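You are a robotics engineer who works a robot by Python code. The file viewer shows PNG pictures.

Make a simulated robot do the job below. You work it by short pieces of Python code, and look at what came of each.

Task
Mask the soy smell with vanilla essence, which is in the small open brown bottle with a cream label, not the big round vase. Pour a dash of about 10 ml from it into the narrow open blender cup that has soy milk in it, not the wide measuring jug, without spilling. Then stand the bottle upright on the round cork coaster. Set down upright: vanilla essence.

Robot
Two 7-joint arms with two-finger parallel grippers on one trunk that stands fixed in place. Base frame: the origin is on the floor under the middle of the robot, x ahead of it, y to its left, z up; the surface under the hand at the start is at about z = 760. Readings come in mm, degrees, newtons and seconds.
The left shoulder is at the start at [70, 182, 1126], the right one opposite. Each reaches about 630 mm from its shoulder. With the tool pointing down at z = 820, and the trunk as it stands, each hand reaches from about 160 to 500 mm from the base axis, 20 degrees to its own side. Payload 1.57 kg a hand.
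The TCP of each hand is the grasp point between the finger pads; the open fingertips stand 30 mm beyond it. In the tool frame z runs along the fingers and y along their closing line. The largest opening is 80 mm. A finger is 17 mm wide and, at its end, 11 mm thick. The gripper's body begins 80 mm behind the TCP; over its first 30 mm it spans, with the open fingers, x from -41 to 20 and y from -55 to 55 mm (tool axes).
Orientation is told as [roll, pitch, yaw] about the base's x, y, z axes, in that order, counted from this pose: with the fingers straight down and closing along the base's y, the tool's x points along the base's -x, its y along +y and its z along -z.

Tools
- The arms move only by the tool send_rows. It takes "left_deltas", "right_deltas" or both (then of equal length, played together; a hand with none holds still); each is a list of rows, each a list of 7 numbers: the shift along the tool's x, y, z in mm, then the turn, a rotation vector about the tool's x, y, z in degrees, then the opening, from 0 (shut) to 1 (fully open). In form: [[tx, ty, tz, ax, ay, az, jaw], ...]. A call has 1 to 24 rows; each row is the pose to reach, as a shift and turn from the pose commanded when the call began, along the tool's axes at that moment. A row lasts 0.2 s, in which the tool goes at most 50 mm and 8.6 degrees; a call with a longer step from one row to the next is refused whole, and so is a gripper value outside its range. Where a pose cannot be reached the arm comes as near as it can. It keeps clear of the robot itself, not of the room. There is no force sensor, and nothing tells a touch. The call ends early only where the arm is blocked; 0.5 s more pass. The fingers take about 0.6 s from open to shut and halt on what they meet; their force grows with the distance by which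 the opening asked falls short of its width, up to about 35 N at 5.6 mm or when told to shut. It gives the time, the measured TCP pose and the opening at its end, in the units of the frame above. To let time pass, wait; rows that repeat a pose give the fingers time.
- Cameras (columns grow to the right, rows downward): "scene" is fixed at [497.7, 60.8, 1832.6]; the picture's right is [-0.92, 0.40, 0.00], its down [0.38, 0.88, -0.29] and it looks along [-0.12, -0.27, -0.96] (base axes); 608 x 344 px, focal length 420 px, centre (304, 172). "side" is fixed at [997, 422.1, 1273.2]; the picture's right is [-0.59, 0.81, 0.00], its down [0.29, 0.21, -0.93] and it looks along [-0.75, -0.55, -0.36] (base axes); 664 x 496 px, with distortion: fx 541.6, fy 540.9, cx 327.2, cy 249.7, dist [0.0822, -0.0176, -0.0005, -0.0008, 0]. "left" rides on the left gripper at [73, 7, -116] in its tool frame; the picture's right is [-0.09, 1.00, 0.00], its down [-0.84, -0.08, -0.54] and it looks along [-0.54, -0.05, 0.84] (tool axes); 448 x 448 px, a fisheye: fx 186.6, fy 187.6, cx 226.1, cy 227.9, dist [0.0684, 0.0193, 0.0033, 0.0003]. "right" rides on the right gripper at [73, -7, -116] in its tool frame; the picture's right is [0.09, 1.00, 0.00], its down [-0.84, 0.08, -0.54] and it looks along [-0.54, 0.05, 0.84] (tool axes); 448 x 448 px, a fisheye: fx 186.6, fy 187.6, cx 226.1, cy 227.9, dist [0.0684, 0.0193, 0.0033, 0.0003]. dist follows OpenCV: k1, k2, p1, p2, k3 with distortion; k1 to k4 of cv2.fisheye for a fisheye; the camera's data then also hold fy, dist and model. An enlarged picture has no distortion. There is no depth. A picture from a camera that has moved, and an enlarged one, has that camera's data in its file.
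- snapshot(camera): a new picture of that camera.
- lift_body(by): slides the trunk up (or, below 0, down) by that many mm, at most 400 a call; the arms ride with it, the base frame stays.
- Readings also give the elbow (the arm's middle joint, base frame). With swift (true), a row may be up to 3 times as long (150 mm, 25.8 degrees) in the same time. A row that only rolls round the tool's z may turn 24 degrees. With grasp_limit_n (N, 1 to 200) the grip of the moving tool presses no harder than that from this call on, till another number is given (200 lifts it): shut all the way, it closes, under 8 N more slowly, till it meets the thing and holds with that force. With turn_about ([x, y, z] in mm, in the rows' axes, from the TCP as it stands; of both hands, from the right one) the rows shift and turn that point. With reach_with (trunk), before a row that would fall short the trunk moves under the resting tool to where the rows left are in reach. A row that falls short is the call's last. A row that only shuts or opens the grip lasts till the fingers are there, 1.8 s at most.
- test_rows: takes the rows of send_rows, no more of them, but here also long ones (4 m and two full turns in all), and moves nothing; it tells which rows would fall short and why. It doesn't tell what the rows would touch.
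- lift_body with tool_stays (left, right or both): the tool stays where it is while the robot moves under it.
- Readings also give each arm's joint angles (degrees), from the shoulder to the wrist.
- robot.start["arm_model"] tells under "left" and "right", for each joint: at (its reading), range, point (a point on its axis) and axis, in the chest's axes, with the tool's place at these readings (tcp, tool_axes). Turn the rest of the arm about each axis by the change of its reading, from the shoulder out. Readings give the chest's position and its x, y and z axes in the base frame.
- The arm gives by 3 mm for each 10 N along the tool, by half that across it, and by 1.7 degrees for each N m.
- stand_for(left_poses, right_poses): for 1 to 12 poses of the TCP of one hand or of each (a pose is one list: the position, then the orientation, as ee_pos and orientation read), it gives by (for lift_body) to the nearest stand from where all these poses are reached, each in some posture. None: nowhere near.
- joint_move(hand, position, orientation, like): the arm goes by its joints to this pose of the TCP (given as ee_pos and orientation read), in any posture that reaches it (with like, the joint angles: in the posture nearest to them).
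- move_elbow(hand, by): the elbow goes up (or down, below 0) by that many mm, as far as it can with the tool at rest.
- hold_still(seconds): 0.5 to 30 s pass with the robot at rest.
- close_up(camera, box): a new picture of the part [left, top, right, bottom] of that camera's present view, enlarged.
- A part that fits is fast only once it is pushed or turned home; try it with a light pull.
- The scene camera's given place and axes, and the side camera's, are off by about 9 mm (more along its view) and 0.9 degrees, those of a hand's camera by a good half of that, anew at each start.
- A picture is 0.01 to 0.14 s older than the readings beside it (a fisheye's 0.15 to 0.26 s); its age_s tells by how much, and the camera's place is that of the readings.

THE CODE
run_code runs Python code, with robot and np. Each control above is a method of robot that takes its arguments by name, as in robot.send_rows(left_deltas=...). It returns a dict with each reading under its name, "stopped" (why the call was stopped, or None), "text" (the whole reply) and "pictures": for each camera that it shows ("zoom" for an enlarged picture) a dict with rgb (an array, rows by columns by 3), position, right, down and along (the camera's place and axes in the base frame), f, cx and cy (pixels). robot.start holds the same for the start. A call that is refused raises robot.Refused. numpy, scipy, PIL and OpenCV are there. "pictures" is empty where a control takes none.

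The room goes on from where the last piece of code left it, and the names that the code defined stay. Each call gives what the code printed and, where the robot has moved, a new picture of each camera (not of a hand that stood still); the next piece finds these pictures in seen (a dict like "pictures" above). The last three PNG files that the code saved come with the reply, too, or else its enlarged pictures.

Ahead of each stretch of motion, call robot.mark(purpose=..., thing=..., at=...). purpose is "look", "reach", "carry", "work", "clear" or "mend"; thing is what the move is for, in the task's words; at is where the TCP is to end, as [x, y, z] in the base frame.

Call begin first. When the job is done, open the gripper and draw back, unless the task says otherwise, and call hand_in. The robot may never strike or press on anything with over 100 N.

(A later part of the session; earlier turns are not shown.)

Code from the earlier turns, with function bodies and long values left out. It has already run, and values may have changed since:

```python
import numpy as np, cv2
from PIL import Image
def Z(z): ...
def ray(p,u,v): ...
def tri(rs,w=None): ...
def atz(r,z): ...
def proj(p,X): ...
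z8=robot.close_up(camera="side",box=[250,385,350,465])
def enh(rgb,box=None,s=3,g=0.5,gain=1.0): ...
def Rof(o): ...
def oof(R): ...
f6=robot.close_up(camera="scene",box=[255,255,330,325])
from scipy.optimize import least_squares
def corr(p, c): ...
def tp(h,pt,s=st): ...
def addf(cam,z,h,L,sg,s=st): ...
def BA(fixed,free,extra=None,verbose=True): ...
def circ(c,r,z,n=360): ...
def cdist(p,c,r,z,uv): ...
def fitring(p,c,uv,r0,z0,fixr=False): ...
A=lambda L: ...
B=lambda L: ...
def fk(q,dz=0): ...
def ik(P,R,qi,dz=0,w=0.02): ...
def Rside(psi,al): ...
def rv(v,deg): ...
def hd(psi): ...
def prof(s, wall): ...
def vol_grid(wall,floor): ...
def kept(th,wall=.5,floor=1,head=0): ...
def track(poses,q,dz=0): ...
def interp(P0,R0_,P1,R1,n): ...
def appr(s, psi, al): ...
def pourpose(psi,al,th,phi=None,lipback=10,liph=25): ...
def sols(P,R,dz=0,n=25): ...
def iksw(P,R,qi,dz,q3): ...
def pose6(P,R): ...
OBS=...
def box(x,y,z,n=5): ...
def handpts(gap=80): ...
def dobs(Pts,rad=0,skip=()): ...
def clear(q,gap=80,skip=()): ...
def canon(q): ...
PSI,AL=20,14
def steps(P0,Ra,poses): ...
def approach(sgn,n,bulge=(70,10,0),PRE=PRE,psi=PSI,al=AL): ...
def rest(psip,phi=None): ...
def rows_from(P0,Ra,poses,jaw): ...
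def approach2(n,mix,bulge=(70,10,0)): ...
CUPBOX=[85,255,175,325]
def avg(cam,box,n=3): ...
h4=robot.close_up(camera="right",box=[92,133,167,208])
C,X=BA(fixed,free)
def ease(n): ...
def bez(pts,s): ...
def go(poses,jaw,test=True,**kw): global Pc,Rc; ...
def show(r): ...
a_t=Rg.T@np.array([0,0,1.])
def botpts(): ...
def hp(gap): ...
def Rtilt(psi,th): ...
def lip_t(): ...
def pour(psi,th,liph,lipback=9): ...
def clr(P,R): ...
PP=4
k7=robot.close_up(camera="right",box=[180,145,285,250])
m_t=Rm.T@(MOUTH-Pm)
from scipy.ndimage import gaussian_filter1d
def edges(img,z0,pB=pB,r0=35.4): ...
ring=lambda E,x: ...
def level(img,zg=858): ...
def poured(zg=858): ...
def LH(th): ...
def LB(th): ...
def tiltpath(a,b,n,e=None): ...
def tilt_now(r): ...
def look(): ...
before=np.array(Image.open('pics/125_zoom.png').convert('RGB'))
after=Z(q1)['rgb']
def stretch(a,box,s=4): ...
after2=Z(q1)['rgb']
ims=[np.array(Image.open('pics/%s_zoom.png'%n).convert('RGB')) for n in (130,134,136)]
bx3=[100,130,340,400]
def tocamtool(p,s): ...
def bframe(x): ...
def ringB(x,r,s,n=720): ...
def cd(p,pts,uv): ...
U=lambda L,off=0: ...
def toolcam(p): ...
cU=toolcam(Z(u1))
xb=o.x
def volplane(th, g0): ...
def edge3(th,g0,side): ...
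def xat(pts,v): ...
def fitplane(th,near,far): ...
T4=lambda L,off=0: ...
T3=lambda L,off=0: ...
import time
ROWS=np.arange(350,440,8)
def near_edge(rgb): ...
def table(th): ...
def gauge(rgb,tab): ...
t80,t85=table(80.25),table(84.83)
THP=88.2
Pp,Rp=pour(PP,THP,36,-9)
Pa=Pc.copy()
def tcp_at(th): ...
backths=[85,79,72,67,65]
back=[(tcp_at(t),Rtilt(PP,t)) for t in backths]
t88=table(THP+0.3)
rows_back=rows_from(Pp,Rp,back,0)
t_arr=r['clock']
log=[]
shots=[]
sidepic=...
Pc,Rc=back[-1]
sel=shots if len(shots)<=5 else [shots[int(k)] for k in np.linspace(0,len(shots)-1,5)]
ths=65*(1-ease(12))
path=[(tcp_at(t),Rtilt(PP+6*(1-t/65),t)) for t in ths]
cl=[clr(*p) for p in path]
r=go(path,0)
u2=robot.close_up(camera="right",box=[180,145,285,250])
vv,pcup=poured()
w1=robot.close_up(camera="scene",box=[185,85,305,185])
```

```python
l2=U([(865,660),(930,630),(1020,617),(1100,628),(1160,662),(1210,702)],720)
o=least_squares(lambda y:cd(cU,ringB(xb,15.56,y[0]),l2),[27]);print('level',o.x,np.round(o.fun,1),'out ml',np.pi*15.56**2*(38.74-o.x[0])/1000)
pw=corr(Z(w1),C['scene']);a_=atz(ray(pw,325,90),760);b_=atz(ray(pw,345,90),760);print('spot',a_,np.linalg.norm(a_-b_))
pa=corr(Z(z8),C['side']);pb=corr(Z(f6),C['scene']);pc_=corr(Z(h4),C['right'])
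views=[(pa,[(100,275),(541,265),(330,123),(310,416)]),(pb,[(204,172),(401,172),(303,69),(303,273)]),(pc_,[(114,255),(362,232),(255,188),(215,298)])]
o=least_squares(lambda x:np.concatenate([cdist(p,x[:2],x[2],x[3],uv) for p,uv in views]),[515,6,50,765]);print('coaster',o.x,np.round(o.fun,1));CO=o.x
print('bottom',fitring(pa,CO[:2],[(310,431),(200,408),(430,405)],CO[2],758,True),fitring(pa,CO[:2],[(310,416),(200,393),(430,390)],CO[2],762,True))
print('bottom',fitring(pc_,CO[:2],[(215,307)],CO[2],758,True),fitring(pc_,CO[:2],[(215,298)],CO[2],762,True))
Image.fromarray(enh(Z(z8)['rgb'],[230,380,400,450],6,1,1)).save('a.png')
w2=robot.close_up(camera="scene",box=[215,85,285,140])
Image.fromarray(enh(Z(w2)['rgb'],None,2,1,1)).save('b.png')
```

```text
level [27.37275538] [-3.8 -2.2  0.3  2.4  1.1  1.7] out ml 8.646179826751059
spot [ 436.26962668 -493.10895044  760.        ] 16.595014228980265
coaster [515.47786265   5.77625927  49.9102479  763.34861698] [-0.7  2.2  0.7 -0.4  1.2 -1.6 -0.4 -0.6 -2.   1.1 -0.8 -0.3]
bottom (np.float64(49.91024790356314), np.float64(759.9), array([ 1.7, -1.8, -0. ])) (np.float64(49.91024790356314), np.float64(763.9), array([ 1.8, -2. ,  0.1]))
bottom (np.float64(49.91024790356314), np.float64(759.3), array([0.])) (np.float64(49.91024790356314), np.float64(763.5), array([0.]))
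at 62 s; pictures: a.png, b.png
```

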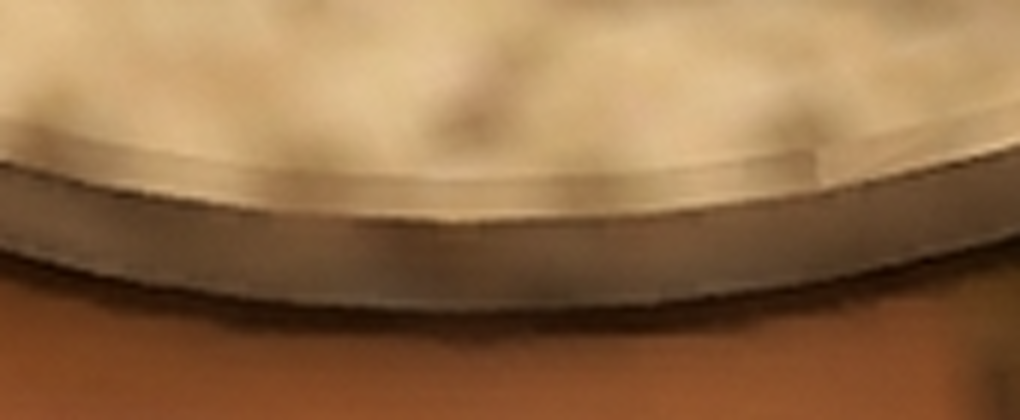

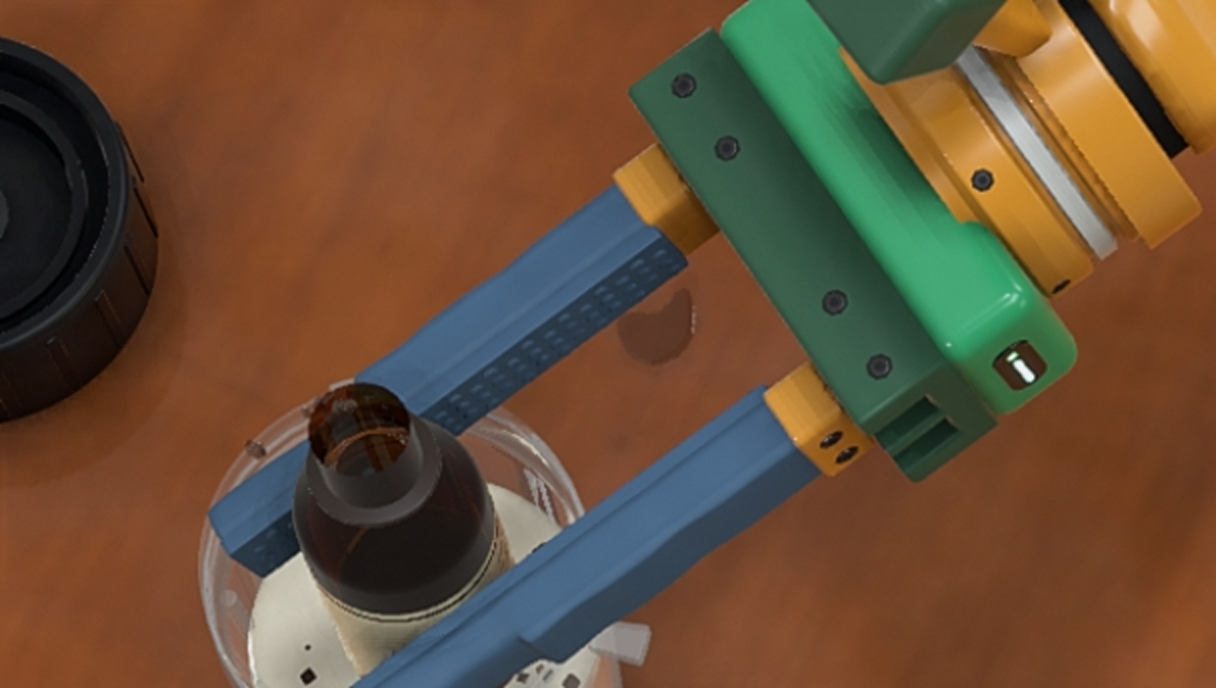

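```python
PSC=28;Rpl=Rside(PSC,AL)
base_t=m_t-93*a_t
Ppl=np.array([CO[0],CO[1],0])-Rpl@base_t;Ppl[2]=802.9
print(Ppl)
Pa=Pc.copy();N=19
path=[]
for s in ease(N):
    P=bez([Pa,Pa+[-25,150,10],Ppl+[-15,-50,110],Ppl+[0,0,70],Ppl+[0,0,7]],s)
    path.append((P,Rside(10+(PSC-10)*s,AL)))
path[-1]=(Ppl+[0,0,5.5],Rpl)
path+=[(Ppl+[0,0,2.5],Rpl),(Ppl,Rpl)]
ret=[(Ppl-90*Rpl[:,2]+[0,0,25],Rpl)]
OBS['book']=(np.array([720,-60.]),125,792)
cl=[clr(*p) for p in path];print(steps(Pc,Rc,path));print(cl)
t=robot.test_rows(right_deltas=rows_from(Pc,Rc,path+ret,0))['text'];print(t)
if 'every row' in t:
    robot.mark(purpose="carry",thing="vanilla essence bottle to the cork coaster",at=[float(v) for v in Ppl])
    r=go(path,0,test=False);show(r);s11=r
    y1=robot.close_up(camera="side",box=[240,340,360,460])
    y2=robot.close_up(camera="right",box=[180,145,285,250])
    y3=robot.close_up(camera="scene",box=[255,245,335,325])
```

```text
[512.07828119   4.30844075 802.9       ]
(np.float64(40.364272924007516), np.float64(1.4197404869514476))
[('cup', 38, 'cup', 15), ('cup', 38, 'cup', 16), ('cup', 40, 'cup', 20), ('cup', 51, 'tabs', 40), ('blender', 67, 'tabs', 68), ('blender', 83, 'blender', 95), ('blender', 107, 'blender', 122), ('blender', 136, 'table', 133), ('book', 136, 'table', 121), ('book', 118, 'table', 108), ('book', 103, 'table', 94), ('book', 89, 'table', 80), ('book', 77, 'table', 66), ('book', 68, 'table', 52), ('table', 57, 'table', 39), ('table', 46, 'table', 28), ('table', 37, 'table', 20), ('table', 31, 'table', 14), ('table', 28, 'table', 11), ('table', 25, 'table', 8), ('table', 22, 'table', 5)]
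every row is in reach
t 66.9 stopped None P [513.7   8.  804. ] err [1.6 3.7 1.1] [-0.04 -0.02 -0.19] gap 33.7 q [19.2, 1.1, -32.5, 59.9, -139.9, -0.2, -28.7] elbow [161.0, -174.5, 925.4]
at 67 s; pictures: scene, right, side, 200_zoom.png, 201_zoom.png, 202_zoom.png
```

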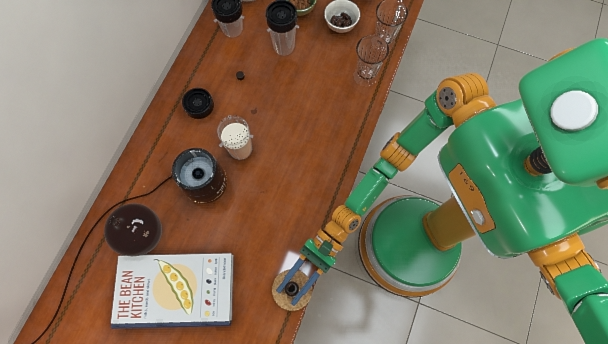

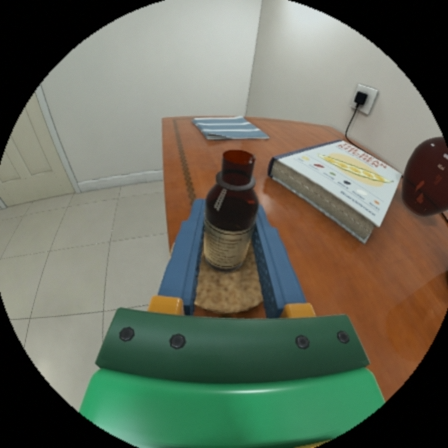

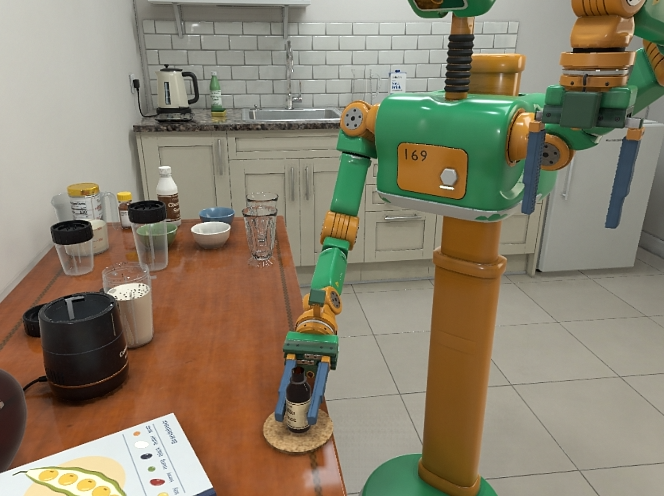

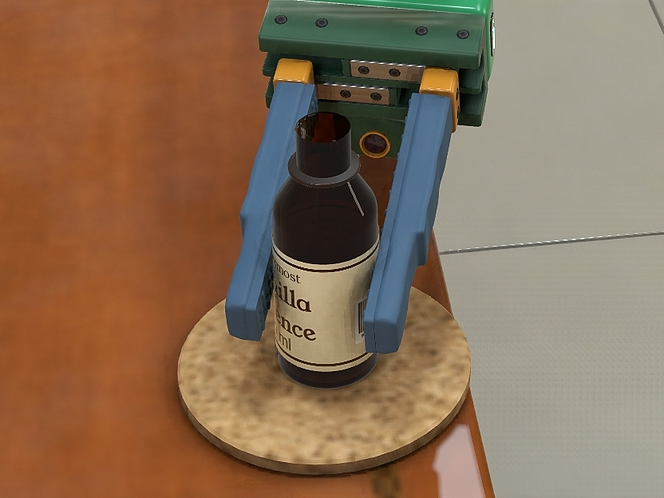

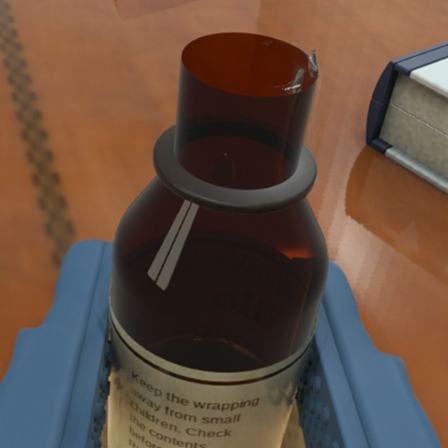

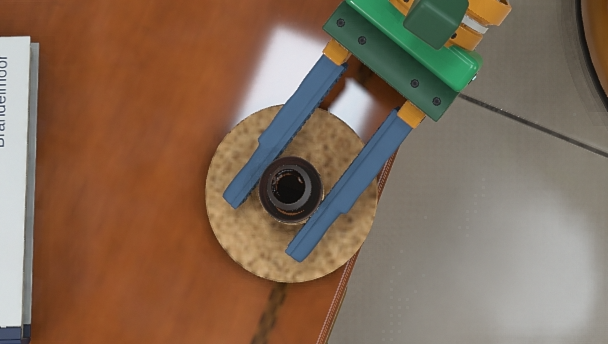

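```python
mm=tri([ray(corr(Z(y1),C['side']),323,128),ray(corr(Z(y3),C['scene']),288,187)]);print('mouth',mm)
print('base',fitring(corr(Z(y1),C['side']),mm[0][:2],[(326,391),(295,383),(360,381)],17.5,765,True))
assert mm[0][2]-93<767.5
r=go([(Pc,Rc)],0.8,test=False);show(r)
robot.mark(purpose="clear",thing="vanilla essence bottle",at=[float(v) for v in Ppl-100*hd(PSC)+[0,0,70]])
Pa=Pc.copy();Pend=Pa-100*hd(PSC)+[0,0,70]
path=[(bez([Pa,Pa-60*Rpl[:,2],Pend],s),Rpl) for s in ease(8)]
r=go(path,np.linspace(0.8,1,9)[1:]);show(r)
y1=robot.close_up(camera="side",box=[240,340,360,460])
y4=robot.close_up(camera="scene",box=[165,55,325,215])
y5=robot.close_up(camera="side",box=[30,220,230,400])
```

```text
mouth (array([515.07549705,   7.51645192, 857.86217774]), [array([-0.2,  0.3, -0. ]), array([ 0.2, -0.3,  0. ])])
base (17.5, np.float64(766.3), array([ 0.8, -0.2, -0.7]))
t 68.1 stopped None P [511.6   7.1 805.1] err [-0.5  2.8  2.2] [-0.09  0.07 -0.19] gap 63.9 q [19.2, 1.3, -32.6, 60.0, -139.8, -0.1, -28.6] elbow [160.8, -177.1, 922.8]
t 70.0 stopped None P [422.6 -41.8 873.6] err [-1.2  0.8  0.7] [ 0.15  0.19 -0.13] gap 80.0 q [-12.5, 1.1, -12.8, 113.6, -149.9, 29.5, -32.0] elbow [44.2, -183.0, 910.9]
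at 70 s; pictures: scene, right, side, 207_zoom.png, 208_zoom.png, 209_zoom.png
```

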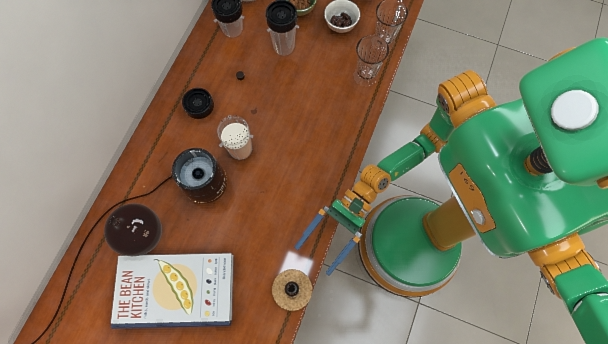

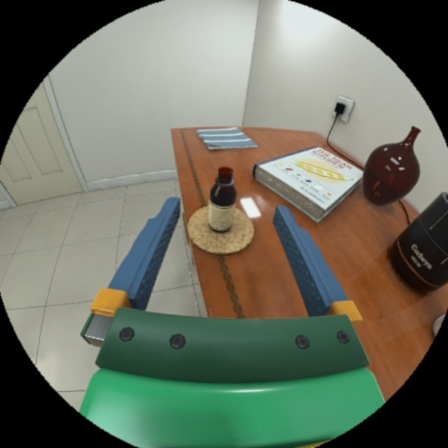

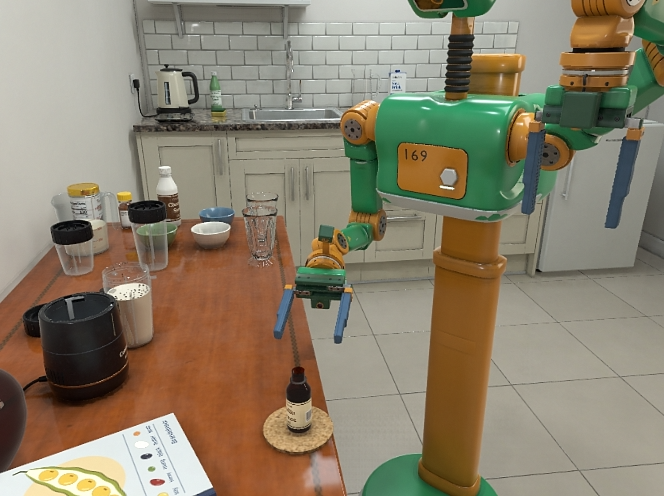

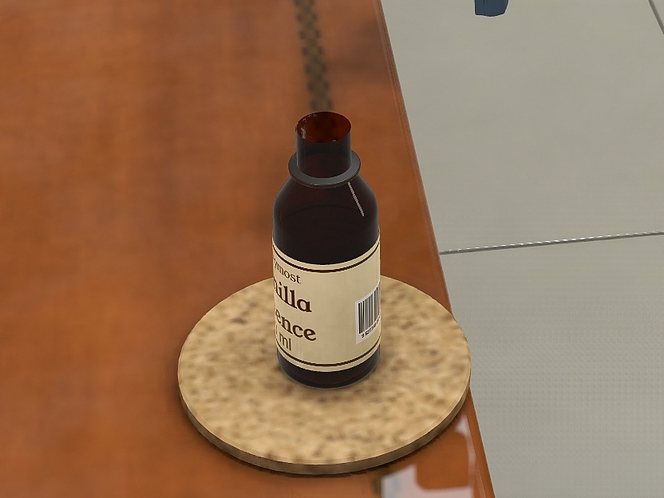

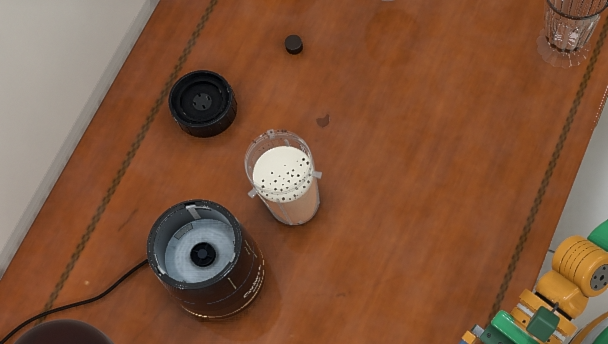

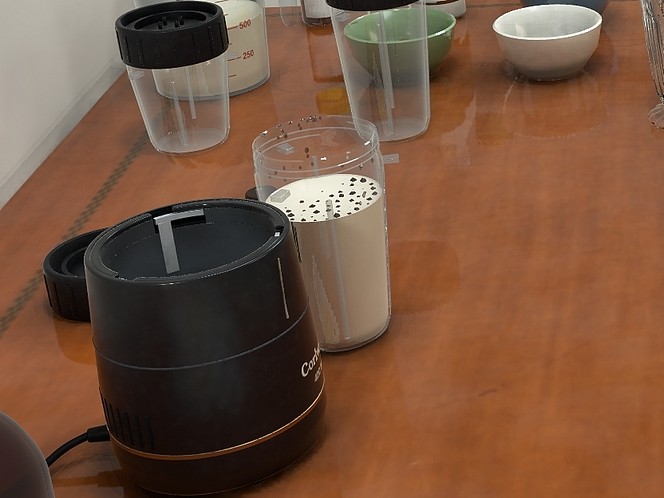

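Request:
hand_in()

```text
Handed in.
```

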